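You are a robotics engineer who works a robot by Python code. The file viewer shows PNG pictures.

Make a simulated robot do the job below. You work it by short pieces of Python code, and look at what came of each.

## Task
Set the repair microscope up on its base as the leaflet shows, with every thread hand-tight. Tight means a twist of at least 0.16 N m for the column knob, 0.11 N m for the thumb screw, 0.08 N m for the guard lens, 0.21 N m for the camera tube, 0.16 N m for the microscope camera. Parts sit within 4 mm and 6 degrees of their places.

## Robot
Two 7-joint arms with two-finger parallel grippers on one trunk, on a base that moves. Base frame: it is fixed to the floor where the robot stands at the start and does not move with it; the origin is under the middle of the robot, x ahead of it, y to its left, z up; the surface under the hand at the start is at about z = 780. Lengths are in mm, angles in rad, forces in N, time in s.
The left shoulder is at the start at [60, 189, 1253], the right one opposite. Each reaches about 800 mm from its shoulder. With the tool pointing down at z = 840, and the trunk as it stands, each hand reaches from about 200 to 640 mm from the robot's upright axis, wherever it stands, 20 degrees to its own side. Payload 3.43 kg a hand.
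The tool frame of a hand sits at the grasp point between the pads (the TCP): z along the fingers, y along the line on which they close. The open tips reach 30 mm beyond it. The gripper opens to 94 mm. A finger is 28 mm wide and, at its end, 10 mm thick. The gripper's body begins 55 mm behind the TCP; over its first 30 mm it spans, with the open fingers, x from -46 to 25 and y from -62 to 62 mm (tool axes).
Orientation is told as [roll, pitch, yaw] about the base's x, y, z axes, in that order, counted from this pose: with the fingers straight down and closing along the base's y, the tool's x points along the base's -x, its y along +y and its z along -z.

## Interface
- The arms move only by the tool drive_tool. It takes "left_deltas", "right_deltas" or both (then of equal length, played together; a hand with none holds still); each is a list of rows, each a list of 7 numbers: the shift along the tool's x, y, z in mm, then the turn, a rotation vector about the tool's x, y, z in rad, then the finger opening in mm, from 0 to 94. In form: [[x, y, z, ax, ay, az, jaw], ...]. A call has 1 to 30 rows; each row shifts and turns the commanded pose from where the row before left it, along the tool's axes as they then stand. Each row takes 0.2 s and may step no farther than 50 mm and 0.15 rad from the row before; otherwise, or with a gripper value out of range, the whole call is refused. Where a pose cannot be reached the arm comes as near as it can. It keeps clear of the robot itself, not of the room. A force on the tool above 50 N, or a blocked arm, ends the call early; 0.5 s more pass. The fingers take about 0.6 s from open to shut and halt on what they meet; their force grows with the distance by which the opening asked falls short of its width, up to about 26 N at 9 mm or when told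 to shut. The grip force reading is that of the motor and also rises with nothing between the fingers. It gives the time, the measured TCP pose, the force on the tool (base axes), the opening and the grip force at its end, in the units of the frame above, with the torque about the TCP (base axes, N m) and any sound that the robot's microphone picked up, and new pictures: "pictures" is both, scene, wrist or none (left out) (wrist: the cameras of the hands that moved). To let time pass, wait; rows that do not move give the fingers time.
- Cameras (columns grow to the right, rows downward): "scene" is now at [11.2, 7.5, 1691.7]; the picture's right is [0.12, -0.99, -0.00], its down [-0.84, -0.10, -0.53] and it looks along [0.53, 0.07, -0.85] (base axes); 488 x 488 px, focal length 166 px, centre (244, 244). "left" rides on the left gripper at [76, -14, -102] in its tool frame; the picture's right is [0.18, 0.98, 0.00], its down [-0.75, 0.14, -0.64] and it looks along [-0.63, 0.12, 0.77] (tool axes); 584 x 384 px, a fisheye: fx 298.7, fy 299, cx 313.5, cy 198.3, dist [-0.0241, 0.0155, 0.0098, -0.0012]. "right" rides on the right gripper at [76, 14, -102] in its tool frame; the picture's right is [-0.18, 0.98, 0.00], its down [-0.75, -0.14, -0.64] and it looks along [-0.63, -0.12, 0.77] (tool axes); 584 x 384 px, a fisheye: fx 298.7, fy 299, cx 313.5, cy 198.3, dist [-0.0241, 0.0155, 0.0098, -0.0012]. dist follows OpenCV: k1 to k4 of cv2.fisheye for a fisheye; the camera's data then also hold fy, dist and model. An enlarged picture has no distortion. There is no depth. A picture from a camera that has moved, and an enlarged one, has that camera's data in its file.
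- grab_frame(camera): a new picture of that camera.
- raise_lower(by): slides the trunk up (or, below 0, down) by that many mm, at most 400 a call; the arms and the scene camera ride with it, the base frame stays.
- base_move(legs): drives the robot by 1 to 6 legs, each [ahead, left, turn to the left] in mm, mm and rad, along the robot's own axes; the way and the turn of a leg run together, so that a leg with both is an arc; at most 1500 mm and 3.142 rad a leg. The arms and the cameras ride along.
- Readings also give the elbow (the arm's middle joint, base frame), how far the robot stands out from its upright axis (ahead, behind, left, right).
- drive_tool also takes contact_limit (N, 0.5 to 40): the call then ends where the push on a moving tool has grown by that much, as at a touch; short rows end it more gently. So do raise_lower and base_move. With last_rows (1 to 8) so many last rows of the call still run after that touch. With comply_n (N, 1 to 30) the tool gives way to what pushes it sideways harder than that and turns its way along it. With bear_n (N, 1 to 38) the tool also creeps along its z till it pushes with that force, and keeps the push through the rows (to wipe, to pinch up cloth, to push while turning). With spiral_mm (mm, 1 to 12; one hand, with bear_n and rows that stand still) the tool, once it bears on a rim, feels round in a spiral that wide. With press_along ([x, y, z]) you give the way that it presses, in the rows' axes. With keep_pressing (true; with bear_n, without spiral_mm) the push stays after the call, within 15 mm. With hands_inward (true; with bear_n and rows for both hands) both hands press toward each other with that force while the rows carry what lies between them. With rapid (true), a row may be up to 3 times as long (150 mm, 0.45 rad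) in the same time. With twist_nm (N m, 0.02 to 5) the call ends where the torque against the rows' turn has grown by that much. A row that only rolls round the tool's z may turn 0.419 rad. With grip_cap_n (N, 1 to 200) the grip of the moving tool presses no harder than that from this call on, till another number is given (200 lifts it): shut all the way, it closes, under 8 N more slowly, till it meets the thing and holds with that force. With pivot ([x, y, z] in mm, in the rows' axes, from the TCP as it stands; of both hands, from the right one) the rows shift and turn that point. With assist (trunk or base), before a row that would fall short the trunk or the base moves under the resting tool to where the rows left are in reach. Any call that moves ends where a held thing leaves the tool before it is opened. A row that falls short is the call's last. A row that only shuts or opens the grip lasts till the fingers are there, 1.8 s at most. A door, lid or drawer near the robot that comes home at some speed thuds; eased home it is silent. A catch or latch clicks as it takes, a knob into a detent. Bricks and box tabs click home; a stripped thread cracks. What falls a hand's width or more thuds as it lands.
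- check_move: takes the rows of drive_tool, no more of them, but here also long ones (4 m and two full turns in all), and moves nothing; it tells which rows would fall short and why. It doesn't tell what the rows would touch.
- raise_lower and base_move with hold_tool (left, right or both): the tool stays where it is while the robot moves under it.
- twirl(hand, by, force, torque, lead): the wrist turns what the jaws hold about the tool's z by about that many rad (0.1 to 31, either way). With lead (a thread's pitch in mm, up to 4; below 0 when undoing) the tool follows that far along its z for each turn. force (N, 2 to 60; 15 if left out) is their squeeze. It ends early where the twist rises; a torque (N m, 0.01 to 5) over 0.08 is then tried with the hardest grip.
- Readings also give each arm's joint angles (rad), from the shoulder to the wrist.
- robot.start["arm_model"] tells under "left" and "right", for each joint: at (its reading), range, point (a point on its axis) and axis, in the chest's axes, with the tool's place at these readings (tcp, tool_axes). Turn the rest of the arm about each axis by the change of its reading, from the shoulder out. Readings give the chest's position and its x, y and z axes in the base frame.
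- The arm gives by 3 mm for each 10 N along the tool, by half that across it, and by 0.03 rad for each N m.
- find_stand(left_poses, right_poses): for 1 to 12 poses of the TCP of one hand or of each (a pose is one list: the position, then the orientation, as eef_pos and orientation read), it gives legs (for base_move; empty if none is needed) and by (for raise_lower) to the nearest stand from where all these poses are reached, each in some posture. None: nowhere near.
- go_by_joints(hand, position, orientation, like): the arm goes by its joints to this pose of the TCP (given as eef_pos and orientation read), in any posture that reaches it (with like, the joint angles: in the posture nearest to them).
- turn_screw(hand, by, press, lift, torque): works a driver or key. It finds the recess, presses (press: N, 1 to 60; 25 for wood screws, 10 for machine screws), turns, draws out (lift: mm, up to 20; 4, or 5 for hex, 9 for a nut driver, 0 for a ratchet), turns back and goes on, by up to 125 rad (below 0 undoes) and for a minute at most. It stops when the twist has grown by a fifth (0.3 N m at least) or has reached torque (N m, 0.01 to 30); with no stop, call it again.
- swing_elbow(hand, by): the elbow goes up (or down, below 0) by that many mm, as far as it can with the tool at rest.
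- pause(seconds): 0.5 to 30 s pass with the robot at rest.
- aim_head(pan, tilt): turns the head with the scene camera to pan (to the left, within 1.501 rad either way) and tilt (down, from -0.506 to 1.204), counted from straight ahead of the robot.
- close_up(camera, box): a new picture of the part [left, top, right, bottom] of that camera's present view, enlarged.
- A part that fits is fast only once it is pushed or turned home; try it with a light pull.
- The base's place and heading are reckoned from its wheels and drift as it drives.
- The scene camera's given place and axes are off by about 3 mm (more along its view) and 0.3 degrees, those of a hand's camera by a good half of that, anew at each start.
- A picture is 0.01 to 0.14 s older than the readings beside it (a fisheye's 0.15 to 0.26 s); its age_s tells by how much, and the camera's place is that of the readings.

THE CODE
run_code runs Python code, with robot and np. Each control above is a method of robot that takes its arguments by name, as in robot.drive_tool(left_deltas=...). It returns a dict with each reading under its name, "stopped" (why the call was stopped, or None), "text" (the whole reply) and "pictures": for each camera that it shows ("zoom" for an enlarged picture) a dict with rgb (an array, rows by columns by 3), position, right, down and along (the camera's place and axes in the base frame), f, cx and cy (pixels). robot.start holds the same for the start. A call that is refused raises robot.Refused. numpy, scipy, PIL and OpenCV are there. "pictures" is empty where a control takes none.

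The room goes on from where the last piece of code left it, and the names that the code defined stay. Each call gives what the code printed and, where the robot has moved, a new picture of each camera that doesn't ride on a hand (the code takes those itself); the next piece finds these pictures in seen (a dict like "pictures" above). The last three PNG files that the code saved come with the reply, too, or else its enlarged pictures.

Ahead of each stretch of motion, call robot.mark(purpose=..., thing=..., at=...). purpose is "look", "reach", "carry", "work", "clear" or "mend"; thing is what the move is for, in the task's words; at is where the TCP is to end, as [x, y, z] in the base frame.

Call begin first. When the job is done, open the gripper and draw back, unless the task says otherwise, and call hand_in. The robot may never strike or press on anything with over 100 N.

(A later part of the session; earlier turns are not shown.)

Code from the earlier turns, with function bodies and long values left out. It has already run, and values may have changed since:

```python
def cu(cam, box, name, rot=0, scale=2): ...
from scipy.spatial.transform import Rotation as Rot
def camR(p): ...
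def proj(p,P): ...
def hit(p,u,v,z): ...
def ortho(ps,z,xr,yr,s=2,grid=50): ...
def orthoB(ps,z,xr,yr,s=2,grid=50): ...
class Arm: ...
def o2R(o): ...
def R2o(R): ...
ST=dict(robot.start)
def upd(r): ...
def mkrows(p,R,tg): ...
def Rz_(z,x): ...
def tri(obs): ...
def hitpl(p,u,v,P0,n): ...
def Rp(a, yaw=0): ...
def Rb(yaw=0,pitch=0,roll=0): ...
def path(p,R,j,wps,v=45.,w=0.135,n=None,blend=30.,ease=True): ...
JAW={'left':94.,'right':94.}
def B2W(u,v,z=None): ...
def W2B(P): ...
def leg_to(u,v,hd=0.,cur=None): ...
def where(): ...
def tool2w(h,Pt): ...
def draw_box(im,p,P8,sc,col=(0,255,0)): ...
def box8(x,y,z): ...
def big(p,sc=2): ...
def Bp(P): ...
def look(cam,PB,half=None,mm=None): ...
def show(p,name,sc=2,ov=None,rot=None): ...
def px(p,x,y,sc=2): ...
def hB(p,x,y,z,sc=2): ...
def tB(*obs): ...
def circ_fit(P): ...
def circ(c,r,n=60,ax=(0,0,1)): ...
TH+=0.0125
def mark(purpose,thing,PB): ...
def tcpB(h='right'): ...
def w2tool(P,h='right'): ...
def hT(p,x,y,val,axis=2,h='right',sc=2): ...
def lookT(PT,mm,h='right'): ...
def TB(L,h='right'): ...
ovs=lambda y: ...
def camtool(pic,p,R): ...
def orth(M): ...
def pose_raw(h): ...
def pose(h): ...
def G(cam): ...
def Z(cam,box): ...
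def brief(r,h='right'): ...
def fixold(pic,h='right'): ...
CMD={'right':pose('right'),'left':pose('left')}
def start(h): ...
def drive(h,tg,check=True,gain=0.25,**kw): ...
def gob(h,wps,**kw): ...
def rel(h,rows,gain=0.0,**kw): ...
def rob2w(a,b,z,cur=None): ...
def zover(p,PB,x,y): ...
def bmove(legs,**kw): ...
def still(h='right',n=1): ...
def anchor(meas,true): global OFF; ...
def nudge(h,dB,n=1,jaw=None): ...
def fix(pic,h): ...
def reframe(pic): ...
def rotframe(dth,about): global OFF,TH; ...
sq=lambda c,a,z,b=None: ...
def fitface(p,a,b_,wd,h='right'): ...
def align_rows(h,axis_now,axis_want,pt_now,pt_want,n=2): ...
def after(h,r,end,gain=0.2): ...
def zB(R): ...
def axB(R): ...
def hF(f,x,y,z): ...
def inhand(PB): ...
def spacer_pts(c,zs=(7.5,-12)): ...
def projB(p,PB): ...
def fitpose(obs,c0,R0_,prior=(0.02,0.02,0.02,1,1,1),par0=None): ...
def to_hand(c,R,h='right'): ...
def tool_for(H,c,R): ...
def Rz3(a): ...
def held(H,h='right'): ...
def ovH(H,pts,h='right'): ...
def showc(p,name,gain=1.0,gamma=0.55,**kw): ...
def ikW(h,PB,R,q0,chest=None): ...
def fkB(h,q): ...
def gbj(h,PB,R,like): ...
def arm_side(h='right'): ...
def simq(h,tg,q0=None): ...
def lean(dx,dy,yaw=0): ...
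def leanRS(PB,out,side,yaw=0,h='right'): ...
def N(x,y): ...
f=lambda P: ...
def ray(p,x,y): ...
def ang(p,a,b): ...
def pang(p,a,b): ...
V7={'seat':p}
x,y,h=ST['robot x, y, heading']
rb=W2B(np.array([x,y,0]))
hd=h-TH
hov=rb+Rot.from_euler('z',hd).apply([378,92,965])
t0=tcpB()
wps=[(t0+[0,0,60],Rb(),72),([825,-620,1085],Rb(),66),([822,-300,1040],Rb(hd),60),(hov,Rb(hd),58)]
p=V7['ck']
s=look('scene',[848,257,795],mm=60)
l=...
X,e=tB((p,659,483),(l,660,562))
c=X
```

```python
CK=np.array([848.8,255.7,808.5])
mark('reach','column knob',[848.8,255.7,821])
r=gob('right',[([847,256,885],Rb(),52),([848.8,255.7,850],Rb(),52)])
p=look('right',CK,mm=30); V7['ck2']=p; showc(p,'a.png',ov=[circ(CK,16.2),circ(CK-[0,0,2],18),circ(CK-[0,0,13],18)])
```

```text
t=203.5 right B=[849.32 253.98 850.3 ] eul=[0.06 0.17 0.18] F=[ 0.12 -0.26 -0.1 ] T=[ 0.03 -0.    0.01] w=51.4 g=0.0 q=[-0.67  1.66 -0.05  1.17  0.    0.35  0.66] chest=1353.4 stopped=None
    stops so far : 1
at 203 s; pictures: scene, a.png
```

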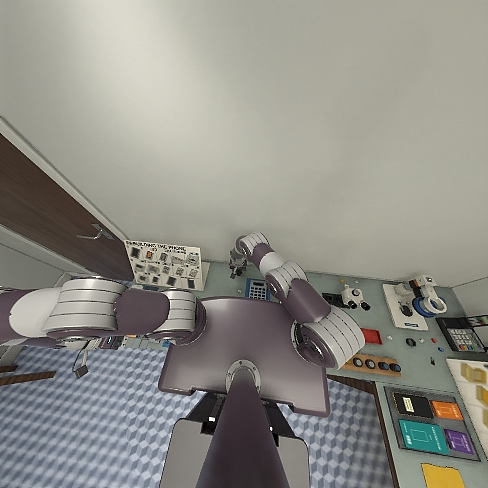

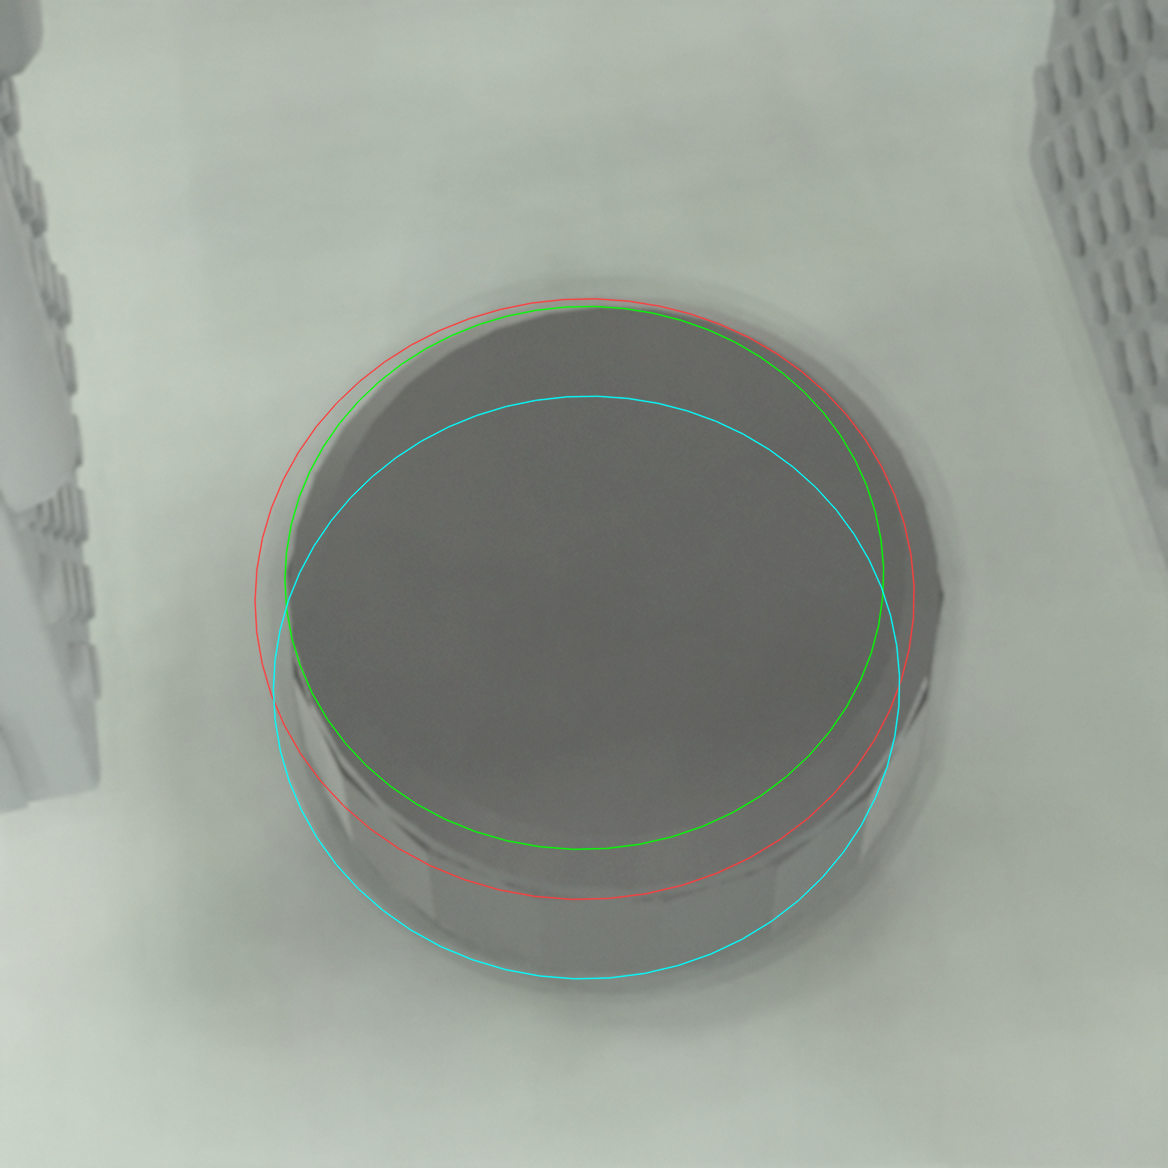

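```python
zt=tcpB()[2]-806.5
pts=[(286,580),(315,475),(345,775),(432,856),(660,899),(775,862),(943,597),(925,500),(895,440)]
c,rr,e=circ_fit([hT(p,*a,zt) for a in pts]); print(c,rr,e,zt)
r=rel('right',[[c[0]/2,c[1]/2,16,0,0,0,50],[c[0]/2,c[1]/2,zt-14.5-16-4,0,0,0,48],[0,0,4,0,0,0,46]])
r=rel('right',[[0,0,0,0,0,0,0]])
ZCK=tcpB()[2]; print(ZCK)
p=lookT([0,0,15],30); V7['ck3']=p; showc(p,'a.png',ov=[TB(circ([0,0,ZCK-808.5],16.2)),TB(circ([0,0,ZCK-806.5],18))])
```

```text
[ 0.57 -0.39] 18.019452207112888 0.15490110300796545 43.84023470864156
t=204.5 right B=[848.67 254.85 819.1 ] eul=[-0.23  0.17  0.18] F=[ 0.59 -0.42 -0.6 ] T=[0.   0.   0.02] w=46.2 g=0.1 q=[-0.67  1.79 -0.07  1.03  0.    0.4   0.66] chest=1353.3 stopped=None
    stops so far : 1
t=205.2 right B=[848.48 254.6  819.6 ] eul=[ 0.06 -0.    0.29] F=[ 0.52 -0.61  0.5 ] T=[-0.01  0.04 -0.02] w=34.4 g=26.4 q=[-0.67  1.78 -0.06  1.04  0.    0.38  0.66] chest=1353.3 stopped=None
    left_mean force : [0.04, 0.16, -0.07]
    right_mean force : [0.06, 0.06, -0.1]
    stops so far : 1
820.4659621802801
at 205 s; pictures: scene, a.png
```

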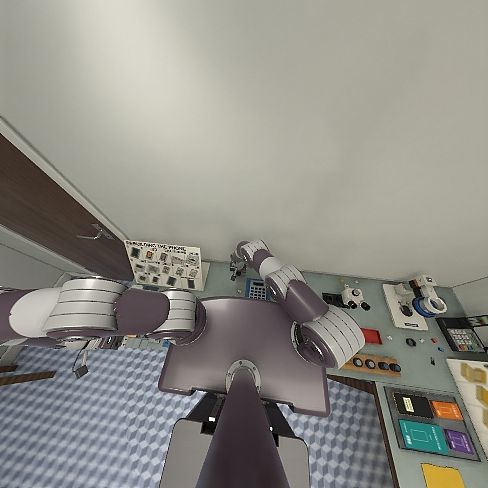

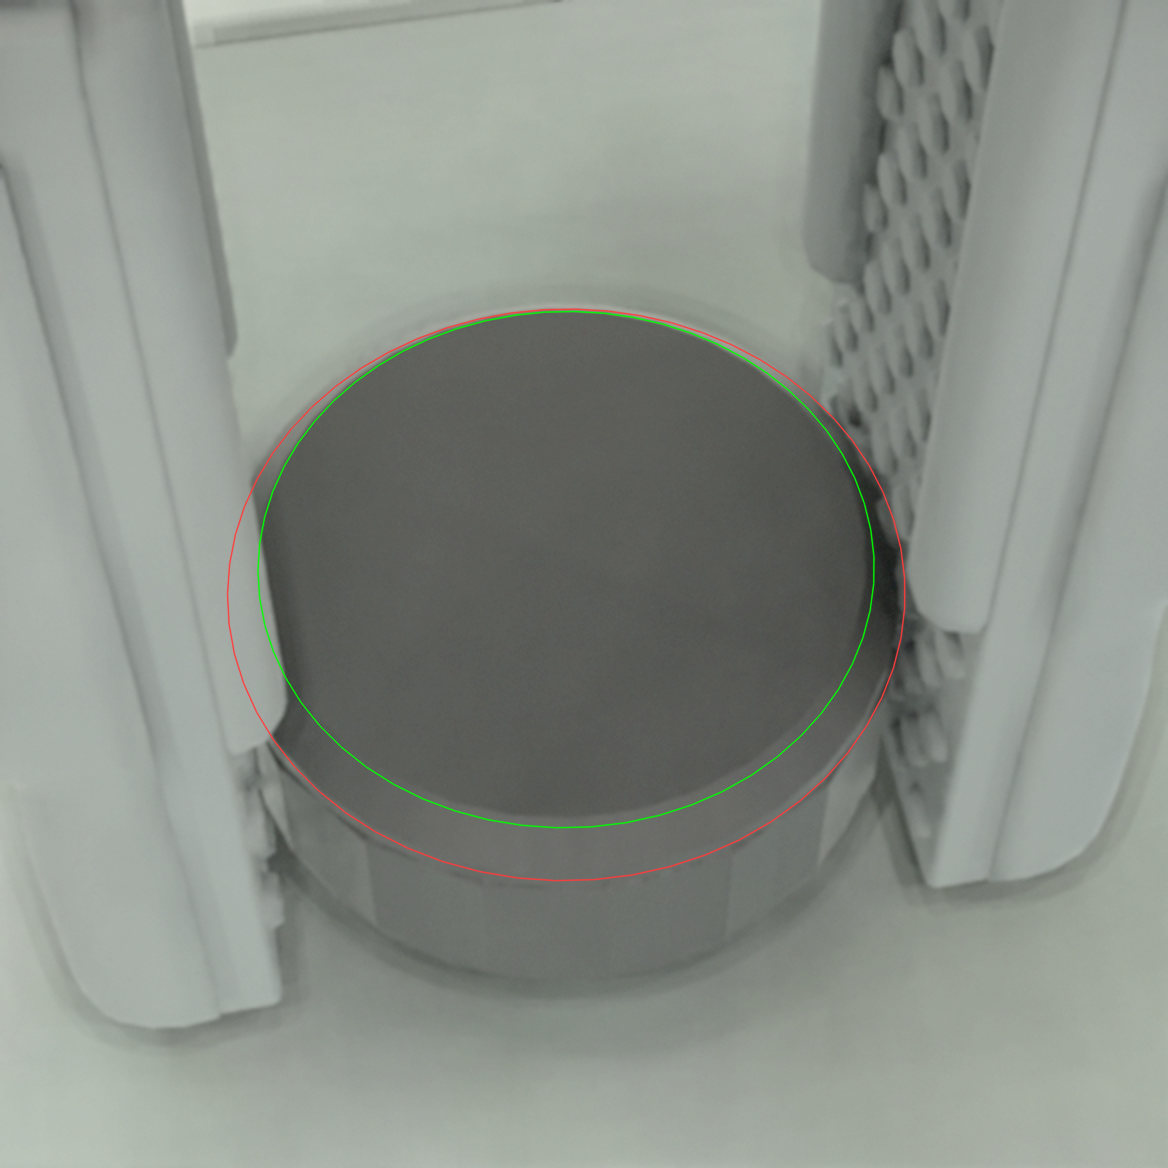

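```python
def relpos(P):
    x,y,h=ST['robot x, y, heading']; rb=W2B(np.array([x,y,0])); hd=h-TH
    return rb+Rot.from_euler('z',hd).apply(np.array(P,float)),hd
fin,hd=relpos([832-456,-712+156,1100]); t0=tcpB()
mark('carry','column knob',[848,-715,1043])
r=gob('right',[(t0+[-8,0,70],Rb(),0),([825,100,1040],Rb(),0),(fin,Rb(hd),0)],blend=60)
r=bmove([leg_to(456,-156)]); print(tcpB())
p=G('right'); show(p,'a.png')
p=look('right',[835,-715,991],mm=55); V7['blk']=p; show(p,'b.png',ov=[sq((848,-715),25,991.3),circ([848,-715,1003],3)])
```

```text
t=210.0 right B=[ 815.84 -393.54 1101.3 ] eul=[ 0.   -0.23 -0.22] F=[-0.03 -1.26 -0.6 ] T=[ 0.    0.   -0.01] w=34.4 g=26.0 q=[ 0.87  1.02 -0.02  1.45  0.    0.69 -0.87] chest=1354.1 stopped=None
    stops so far : 1
t 212.7 stopped None robot at [ 458.52 -153.31] heading 0.35
[ 835.35 -710.83 1100.41]
at 213 s; pictures: scene, a.png, b.png
```

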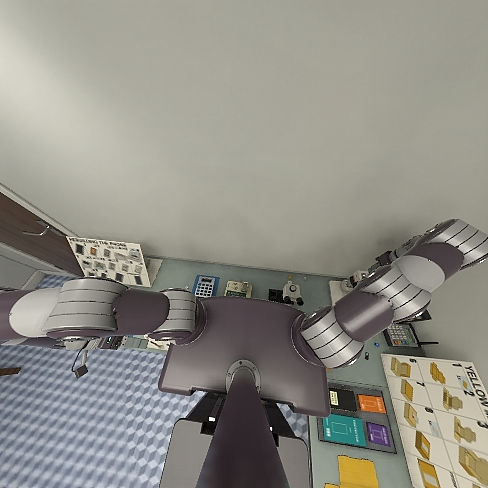

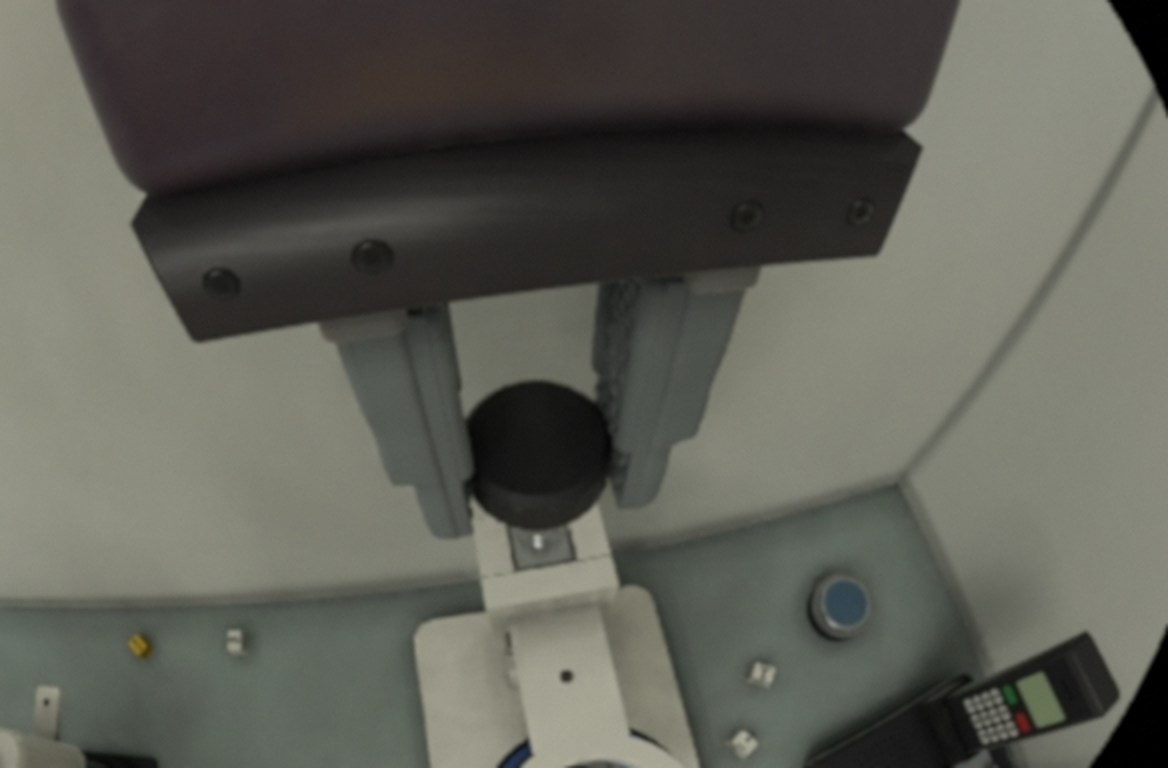

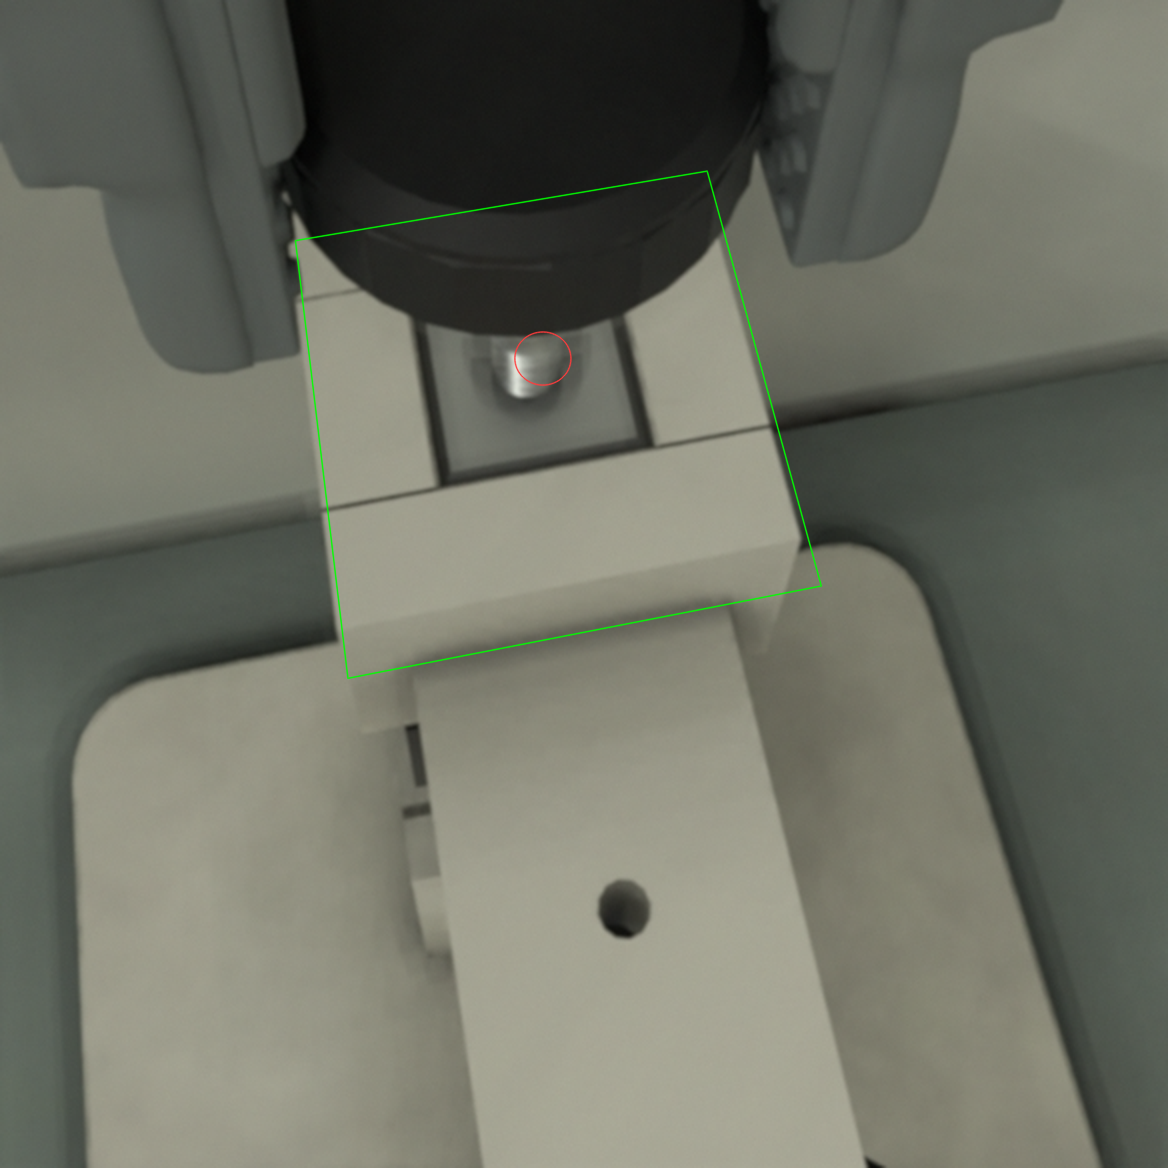

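```python
p=V7['blk']
P_=[hB(p,*a,991.3) for a in [(323,510),(440,486),(655,446),(771,427),(298,300),(339,629),(801,539)]]; print(np.array(P_))
cu=(P_[0][0]+P_[3][0])/2+12.3; cv=(P_[0][1]+P_[1][1]+P_[2][1]+P_[3][1])/4; print(cu,cv,hB(p,624,909,973.2))
anchor((cu,cv),(848,-715))
r=gob('right',[([847,-715,1070],Rb(),0),([848.1,-715.3,1052],Rb(),0)],v=20,blend=10)
p=look('right',[835,-715,991],mm=50); V7['blk2']=p; show(p,'a.png',ov=[sq((848,-715),25,991.3),sq((848,-715),12.3,991.3),TB(circ([0,0,ZCK-806.5],18))])
```

```text
[[ 840.62 -689.5   991.3 ]
 [ 840.88 -702.28  991.3 ]
 [ 840.91 -726.2   991.3 ]
 [ 840.64 -739.29  991.3 ]
 [ 865.41 -689.48  991.3 ]
 [ 828.   -689.69  991.3 ]
 [ 828.13 -739.23  991.3 ]]
852.9304807123553 -714.3170302334809 [ 800.66 -714.54  973.2 ]
OFF [13.75 13.93]
t=214.0 right B=[ 848.52 -715.73 1052.1 ] eul=[ 0.17 -0.17  0.06] F=[ 0.3  -0.64  0.6 ] T=[-0.01 -0.04  0.  ] w=34.4 g=26.3 q=[ 0.85  1.18 -0.01  1.31  0.01  0.67 -0.85] chest=1354.8 stopped=None
    stops so far : 1
at 214 s; pictures: scene, a.png
```

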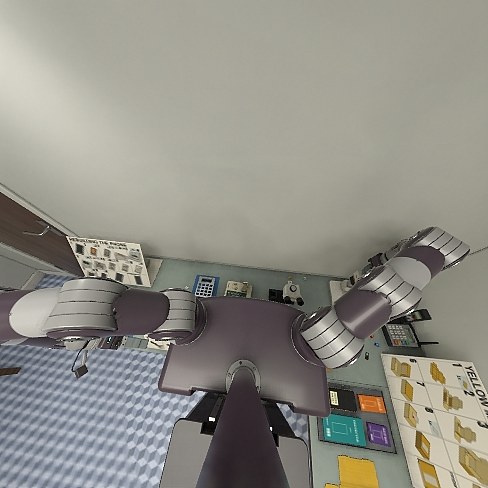

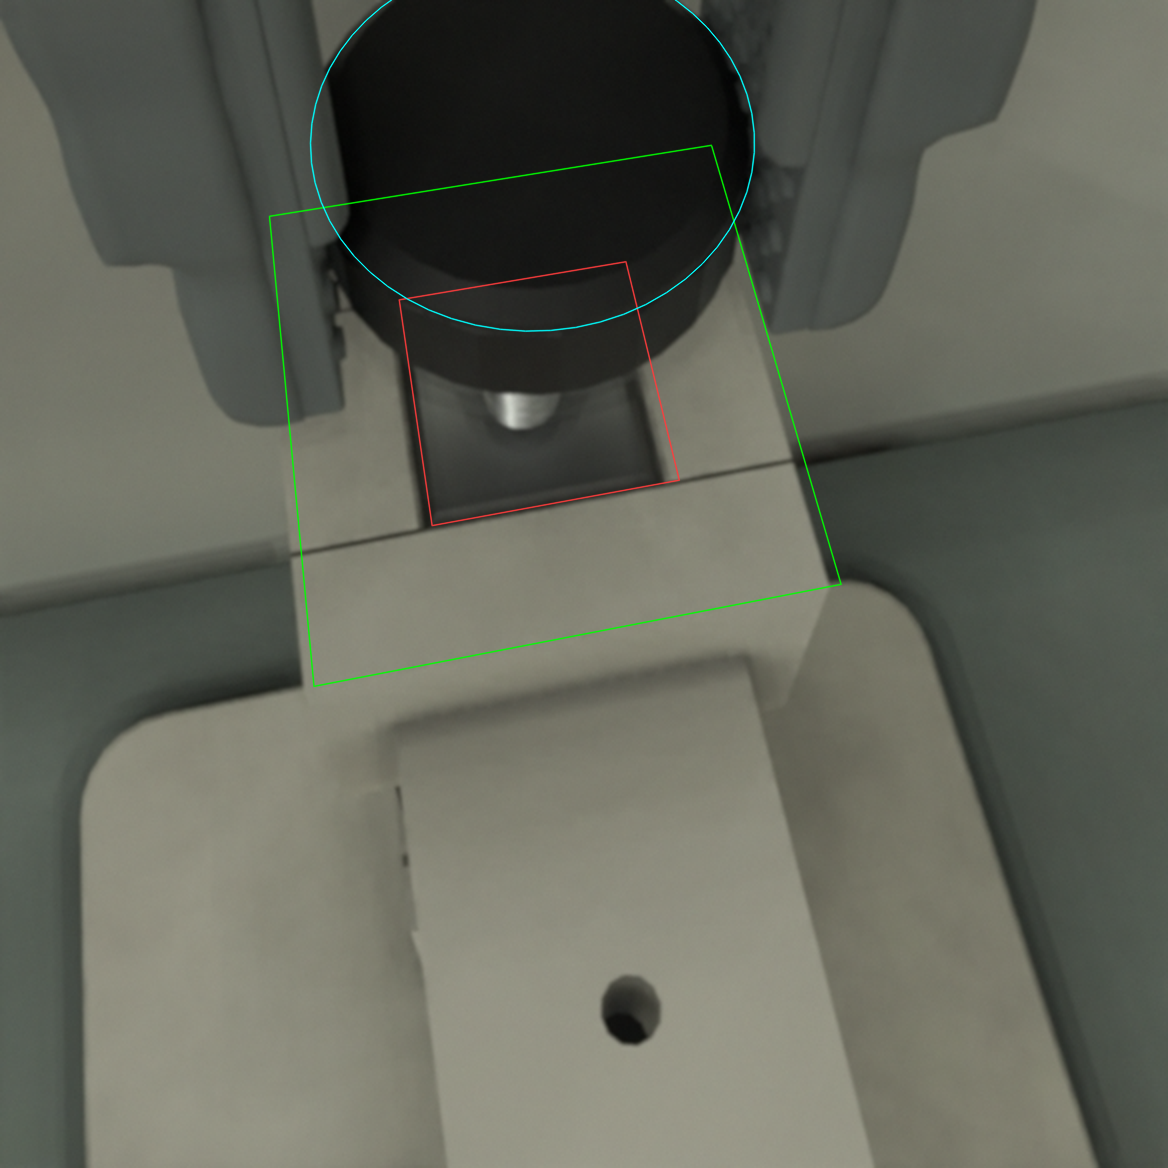

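```python
zt=tcpB()[2]-991.3
P_=np.array([hT(p,*a,zt) for a in [(291,555),(422,528),(666,483),(794,461)]]); print(P_)
sx=P_[:,0].mean()-12.3; sy=P_[:,1].mean(); print(sx,sy)
dx,dy=sx-0.1,sy-0.3
r=rel('right',[[dx,dy,3,0,0,0,0],[0,0,3,0,0,0,0]]+[[0,0,2,0,0,0,0]]*7,contact_limit=4)
p=look('right',[835,-715,991],mm=50); show(p,'a.png',ov=[sq((848,-715),25,991.3),sq((848,-715),12.3,991.3),TB(circ([0,0,ZCK-806.5],18))])
```

```text
[[ 13.08  26.19  61.01]
 [ 12.8   13.48  61.01]
 [ 12.78 -10.76  61.01]
 [ 12.93 -23.77  61.01]]
0.5984619885681841 1.284731357823988
t=216.2 right B=[ 848.03 -715.02 1036.6 ] eul=[ 0.17 -0.23  0.06] F=[-0.37  0.45 -0.6 ] T=[ 0.01 -0.03  0.02] w=34.4 g=25.6 q=[ 0.85  1.2  -0.01  1.29  0.01  0.65 -0.85] chest=1354.7 stopped=stopped in row 8 (right hand): the force on the tool changed by as much as was asked; the commanded pose now lies on the row's line, as far along as the tool got
    stops so far : 1
at 216 s; pictures: scene, a.png
```

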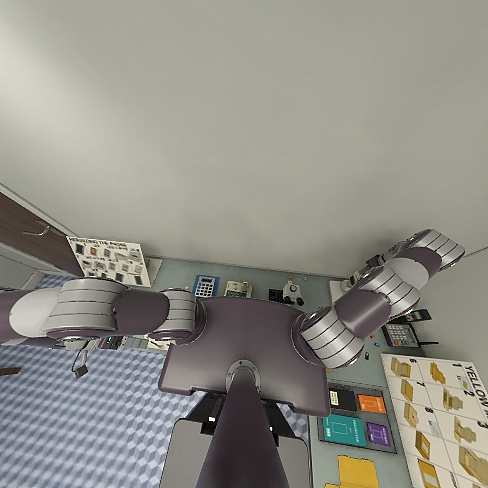

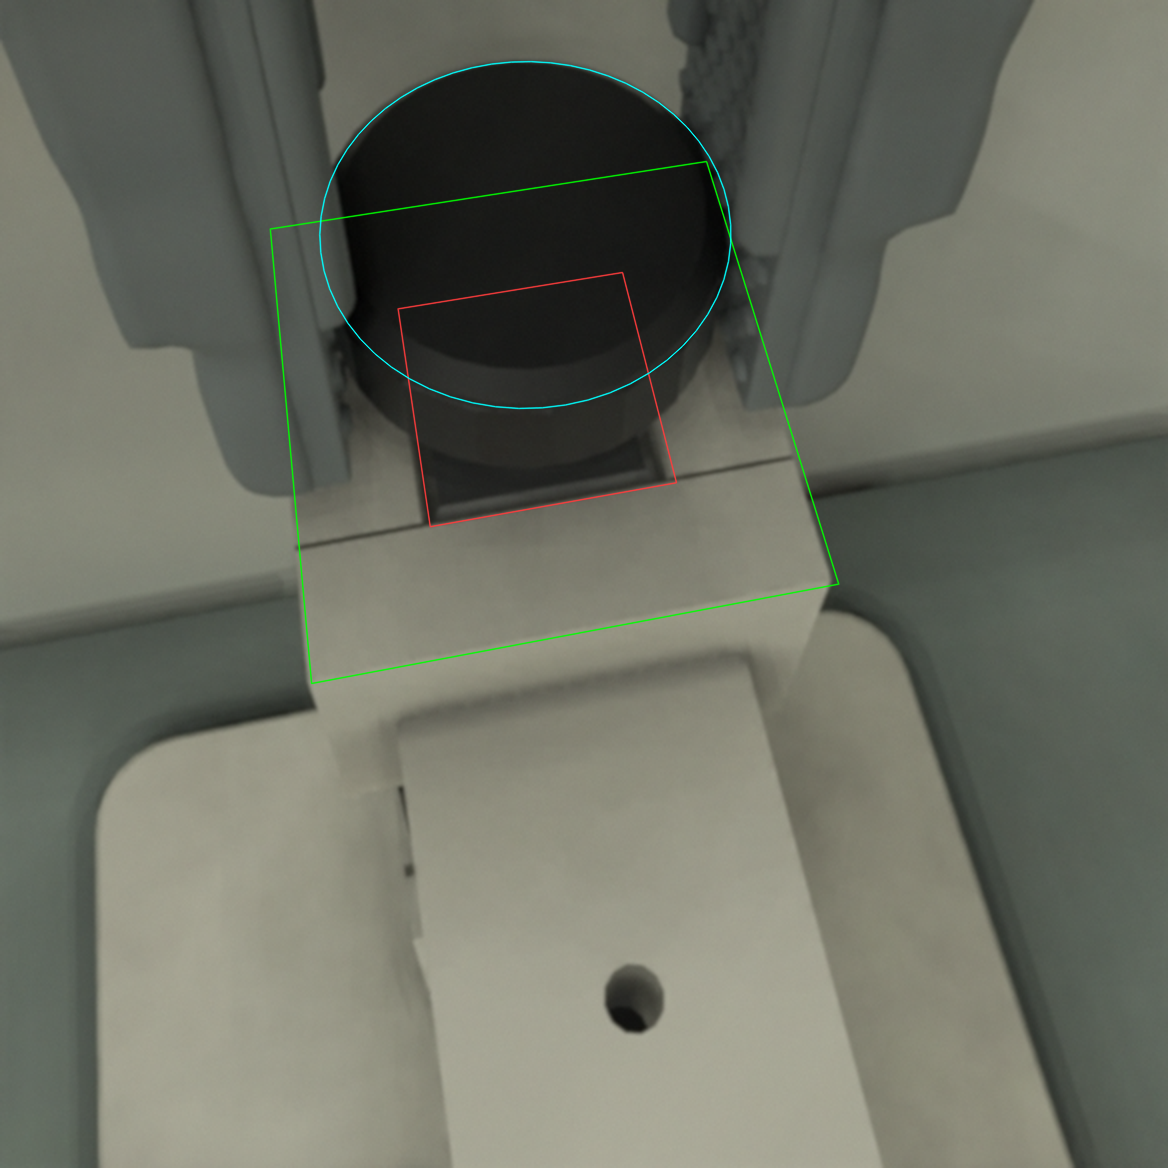

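```python
print('wall',hB(p,0,640,780.5),hB(p,1160,432,780.5))
print([ (a['range']) for a in robot.start['arm_model']['right']['joints']] if 'joints' in robot.start['arm_model']['right'] else robot.start['arm_model']['right'].keys())
mark('work','column knob',[848,-715,1031])
r=rel('right',[[0,0,0,0,0,0,0]]*2+[[0,0,0,0,0,0.2,0]]*7,bear_n=4,twist_nm=0.12)
print(r['text'])
```

```text
wall [ 917.53 -604.96  780.5 ] [ 916.98 -883.3   780.5 ]
dict_keys(['at', 'range', 'point', 'axis', 'slides', 'tcp', 'tool_axes'])
t=218.5 right B=[ 848.17 -714.65 1036.3 ] eul=[  0.17   0.   -79.92] F=[ 1.86 -0.14  2.6 ] T=[ 0.03 -0.01  0.06] w=34.4 g=25.9 q=[0.85 1.19 0.02 1.27 0.01 0.66 0.55] chest=1353.7 stopped=None
    stops so far : 1
t: 218.5
left_eef_pos: [311.7, 372.3, 1082.8]
left_orientation: [-0.72, 0.002, 0.352]
left_contact_force: [-0.5, 1.2, -0.6]
left_ft_torque: [-0.01, -0.01, 0.01]
left_width: 94.2
left_gripper_force: 0.1
left_joint angles: [1.789, 0.689, 0.585, 1.609, -0.173, 0.974, -1.635]
left_elbow: [319.5, 412.4, 1491.3]
right_eef_pos: [1031.2, -404.6, 1036.3]
right_orientation: [0.003, 0.0, -1.051]
right_contact_force: [1.8, 0.5, 2.6]
right_ft_torque: [0.03, 0.0, 0.06]
right_width: 34.4
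right_gripper_force: 25.9
right_joint angles: [0.846, 1.192, 0.024, 1.269, 0.005, 0.656, 0.546]
right_elbow: [860.8, -315.3, 1433.3]
right joints allow a turn about the tool's z of: [2.443, -3.491]
trunk travel left (down, up): [-926.0, 64.0]
robot x, y, heading: [470.6, -9.7, 0.35]
stands out: [446.0, 244.0, 598.0, 619.0]
chest position: [469.2, -8.0, 1353.7]
chest axes: [[0.9402, 0.3407, -0.0004], [-0.3407, 0.9402, -0.0003], [0.0003, 0.0005, 1.0]]
head pan, tilt: [0.122, 1.007]
stops so far: 1
at 218 s; pictures: scene
```

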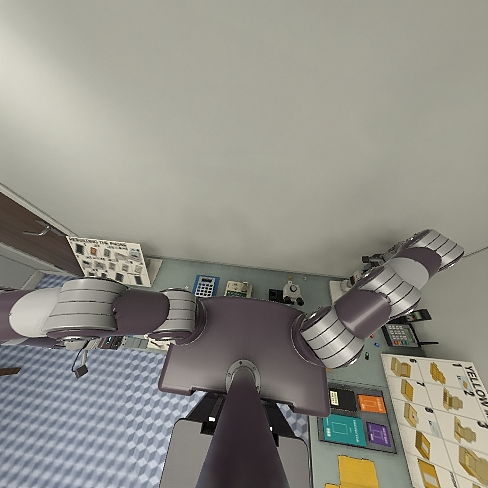

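```python
def stroke(ang,wopen,lead,cap=12,tw=0.09,step=0.3,back=None,h='right',sgn=1,**kw):
    "open, roll back, shut, roll forward (sgn=+1: clockwise seen along the tool's z)"
    back=ang if back is None else back
    if back:
        nb=int(np.ceil(back/0.41))
        upd(robot.drive_tool(**{h+'_deltas':[[0,0,0,0,0,0,wopen]]+[[0,0,0,0,0,-sgn*back/nb,wopen]]*nb+[[0,0,0,0,0,0,0]]},grip_cap_n=cap))
    n=int(np.ceil(ang/step))
    r=upd(robot.drive_tool(**{h+'_deltas':[[0,0,lead*ang/n/(2*np.pi),0,0,sgn*ang/n,0]]*n},twist_nm=tw,grip_cap_n=cap,**kw)); JAW[h]=0; CMD[h]=pose(h); brief(r,h); return r
r=stroke(3.14,45,1.5)
p=lookT([0,0,25],35); showc(p,'a.png',ov=[TB(circ([0,0,ZCK-806.5],18))])
```

```text
t=225.8 right B=[ 847.98 -714.58 1034.  ] eul=[  0.11   0.   -80.15] F=[3.46 0.78 0.9 ] T=[ 0.07 -0.05 -0.03] w=34.9 g=10.1 q=[0.85 1.15 0.14 1.2  0.01 0.66 0.55] chest=1352.4 stopped=None
    stops so far : 1
at 226 s; pictures: scene, a.png
```

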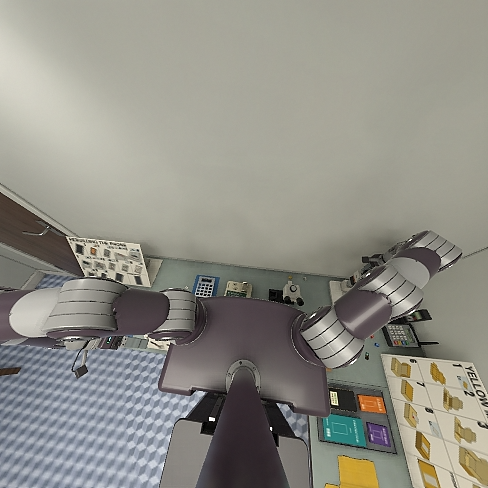

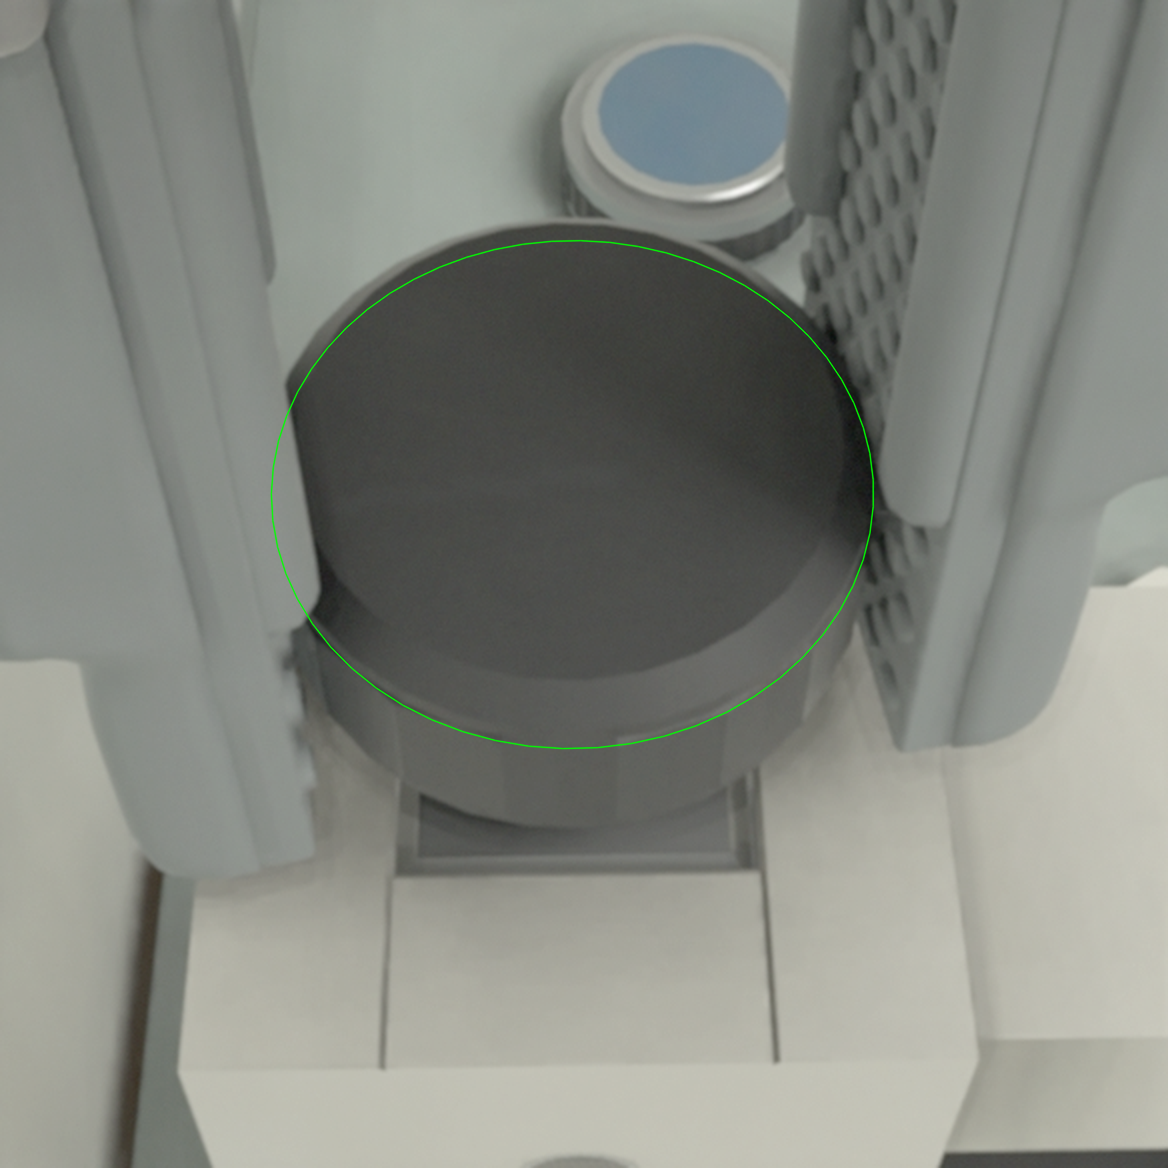

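```python
pk=p
zt=tcpB()[2]-991.3
P_=np.array([hB(pk,*a,991.3) for a in [(179,1070),(383,1069),(776,1061),(979,1058),(394,877),(762,870)]]); print(P_)
cc=np.array([P_[:4,0].mean(),P_[4:,1].mean()-12.3]); print(cc)
for z in (1018,1020,1022,1024): print(z,circ_fit([hB(pk,*a,z) for a in [(330,565),(400,640),(480,672),(570,680),(660,668),(760,615),(830,525),(838,450)]]))
p=look('right',[848,-690,970],mm=32); V7['hole']=p; showc(p,'a.png')
V7['lens3']=look('right',[828,-940,790],mm=50)
```

```text
[[ 872.39 -689.68  991.3 ]
 [ 859.61 -689.58  991.3 ]
 [ 834.97 -689.75  991.3 ]
 [ 822.21 -689.77  991.3 ]
 [ 859.45 -702.19  991.3 ]
 [ 835.08 -702.35  991.3 ]]
[ 847.3  -714.57]
1018 (array([ 847.62, -718.79]), np.float64(16.81617932674662), np.float64(0.2194229725749679))
1020 (array([ 847.62, -717.44]), np.float64(16.53346183049731), np.float64(0.2157339828053466))
1022 (array([ 847.61, -716.08]), np.float64(16.250744334264045), np.float64(0.21204499301321533))
1024 (array([ 847.6 , -714.72]), np.float64(15.968026837932848), np.float64(0.20835600330282666))
at 226 s; pictures: a.png
```

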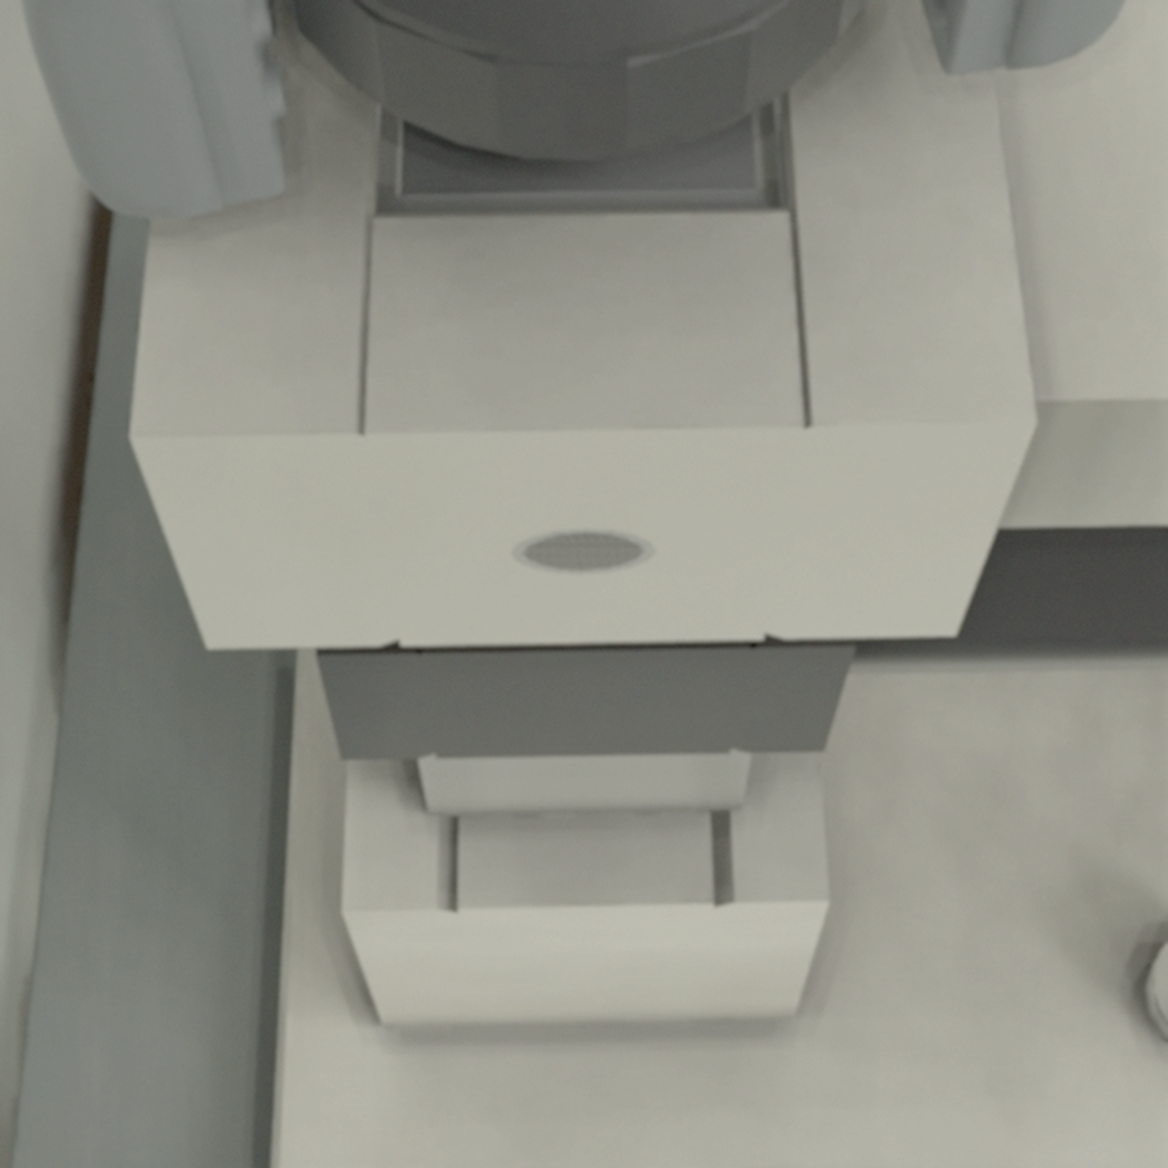

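```python
def hV(p,x,y,v=None,u=None):
    q=px(p,x,y); n=Rot.from_euler('z',TH).apply([0,1,0] if v is not None else [1,0,0])
    return W2B(hitpl(q[0],q[1],q[2],Bp([u or 0,v or 0,0]),n))
p=V7['hole']; vv=hB(p,585,430,991.3)[1]
print([np.round(hV(p,*a,v=vv),1) for a in [(131,437),(1036,421),(207,648),(956,635),(583,551),(523,552),(643,550),(511,552),(656,549)]])
for k in range(2):
    r=stroke(3.14,45,1.25)
    if r['stopped']: break
p=lookT([0,0,25],35); showc(p,'a.png',ov=[TB(circ([0,0,ZCK-806.5],18))])
```

```text
[array([ 872.4, -689.7,  991.1]), array([ 822.4, -689.7,  991.8]), array([ 872.8, -689.7,  951.2]), array([ 822.6, -689.7,  951.8]), array([ 847.5, -689.7,  970.4]), array([ 851.2, -689.7,  970.4]), array([ 843.8, -689.7,  970.4]), array([ 851.9, -689.7,  970.4]), array([ 843. , -689.7,  970.6])]
t=231.8 right B=[ 847.82 -714.42 1033.6 ] eul=[  0.29   0.06 -80.44] F=[4.14 1.17 1.5 ] T=[ 0.05 -0.08  0.07] w=34.9 g=9.8 q=[0.85 1.11 0.21 1.14 0.01 0.67 0.55] chest=1354.3 stopped=None
    stops so far : 1
t=238.0 right B=[ 847.97 -714.89 1032.9 ] eul=[  0.23   0.11 -80.26] F=[ 1.37  1.74 -0.1 ] T=[ 0.04 -0.01  0.01] w=34.9 g=12.8 q=[0.85 1.09 0.26 1.1  0.01 0.68 0.55] chest=1354.2 stopped=None
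    stops so far : 1
at 238 s; pictures: scene, a.png
```

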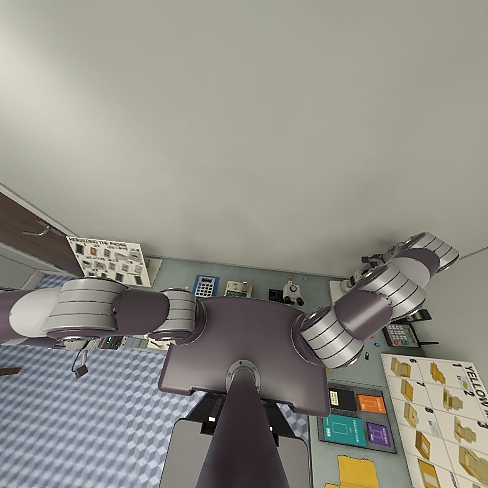

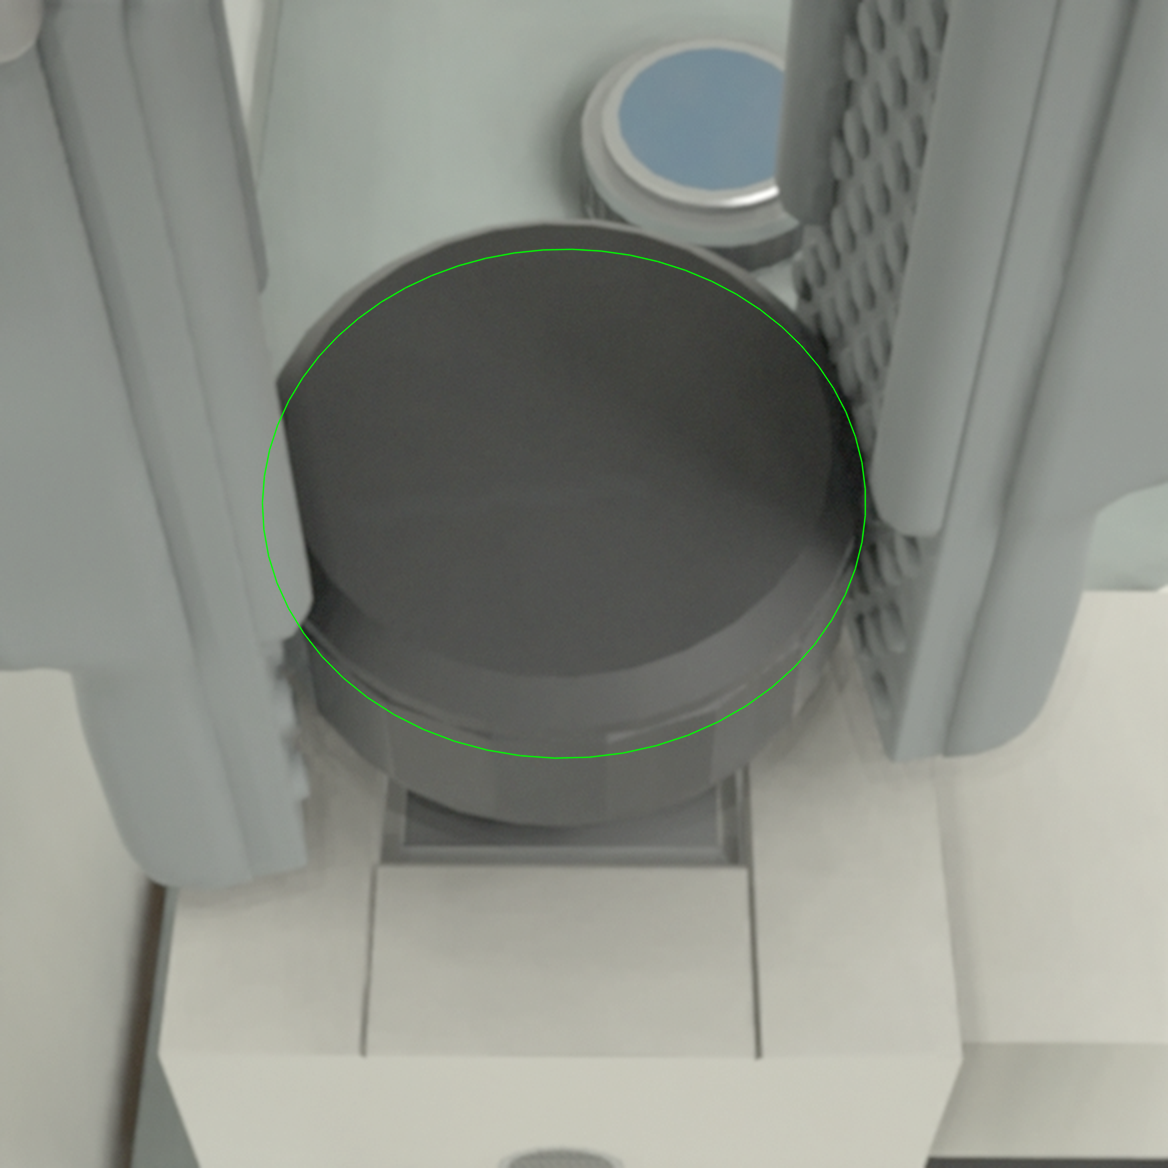

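```python
def knobz(pk,seam,rim):
    P_=np.array([hB(pk,*a,991.3) for a in seam]); vv=P_[:,1].mean()-12.3
    from scipy.optimize import brentq
    return brentq(lambda z:hB(pk,*rim,z)[1]-vv-16.0,1000,1040)
print(knobz(pk,[(394,877),(762,870)],(570,680)),knobz(p,[(374,866),(748,867)],(560,677)))
for k in range(5):
    r=stroke(3.14,45,1.15,step=0.35)
    if r['stopped']: break
p=lookT([0,0,25],35); showc(p,'a.png',ov=[TB(circ([0,0,ZCK-806.5],18))])
```

```text
1024.6718552631112 1023.7699299771994
t=243.7 right B=[ 848.34 -713.86 1031.2 ] eul=[  0.     0.17 -80.32] F=[3.92 1.46 0.3 ] T=[ 0.03 -0.01  0.  ] w=35.1 g=10.5 q=[0.85 1.11 0.26 1.1  0.   0.68 0.56] chest=1357.6 stopped=None
    stops so far : 1
t=249.8 right B=[ 848.15 -714.11 1031.3 ] eul=[ -0.06  -0.06 -80.32] F=[4.77 1.16 0.6 ] T=[0.02 0.   0.04] w=35.1 g=10.0 q=[0.85 1.09 0.33 1.04 0.   0.68 0.56] chest=1362.0 stopped=None
    stops so far : 1
t=256.0 right B=[ 848.14 -714.42 1030.9 ] eul=[  0.11   0.   -80.21] F=[3.45 1.32 0.9 ] T=[ 0.02  0.03 -0.02] w=35.1 g=9.9 q=[0.85 1.08 0.35 1.02 0.   0.69 0.56] chest=1362.0 stopped=None
    stops so far : 1
t=262.2 right B=[ 848.03 -713.85 1030.6 ] eul=[  0.11   0.17 -80.21] F=[3.89 1.37 1.8 ] T=[0.   0.   0.03] w=35.1 g=9.9 q=[0.85 1.08 0.36 1.   0.01 0.69 0.55] chest=1362.0 stopped=None
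    stops so far : 1
t=267.8 right B=[ 846.83 -714.81 1028.8 ] eul=[ 0.06 -0.17 14.62] F=[-0.96 -0.3   0.1 ] T=[-0.03  0.   -0.11] w=34.5 g=12.3 q=[ 0.85  1.08  0.37  1.    0.    0.69 -1.1 ] chest=1361.8 stopped=stopped in row 6 (right hand): the torque grew by the amount asked; the commanded pose is now the measured one
    stops so far : 1
at 268 s; pictures: scene, a.png
```

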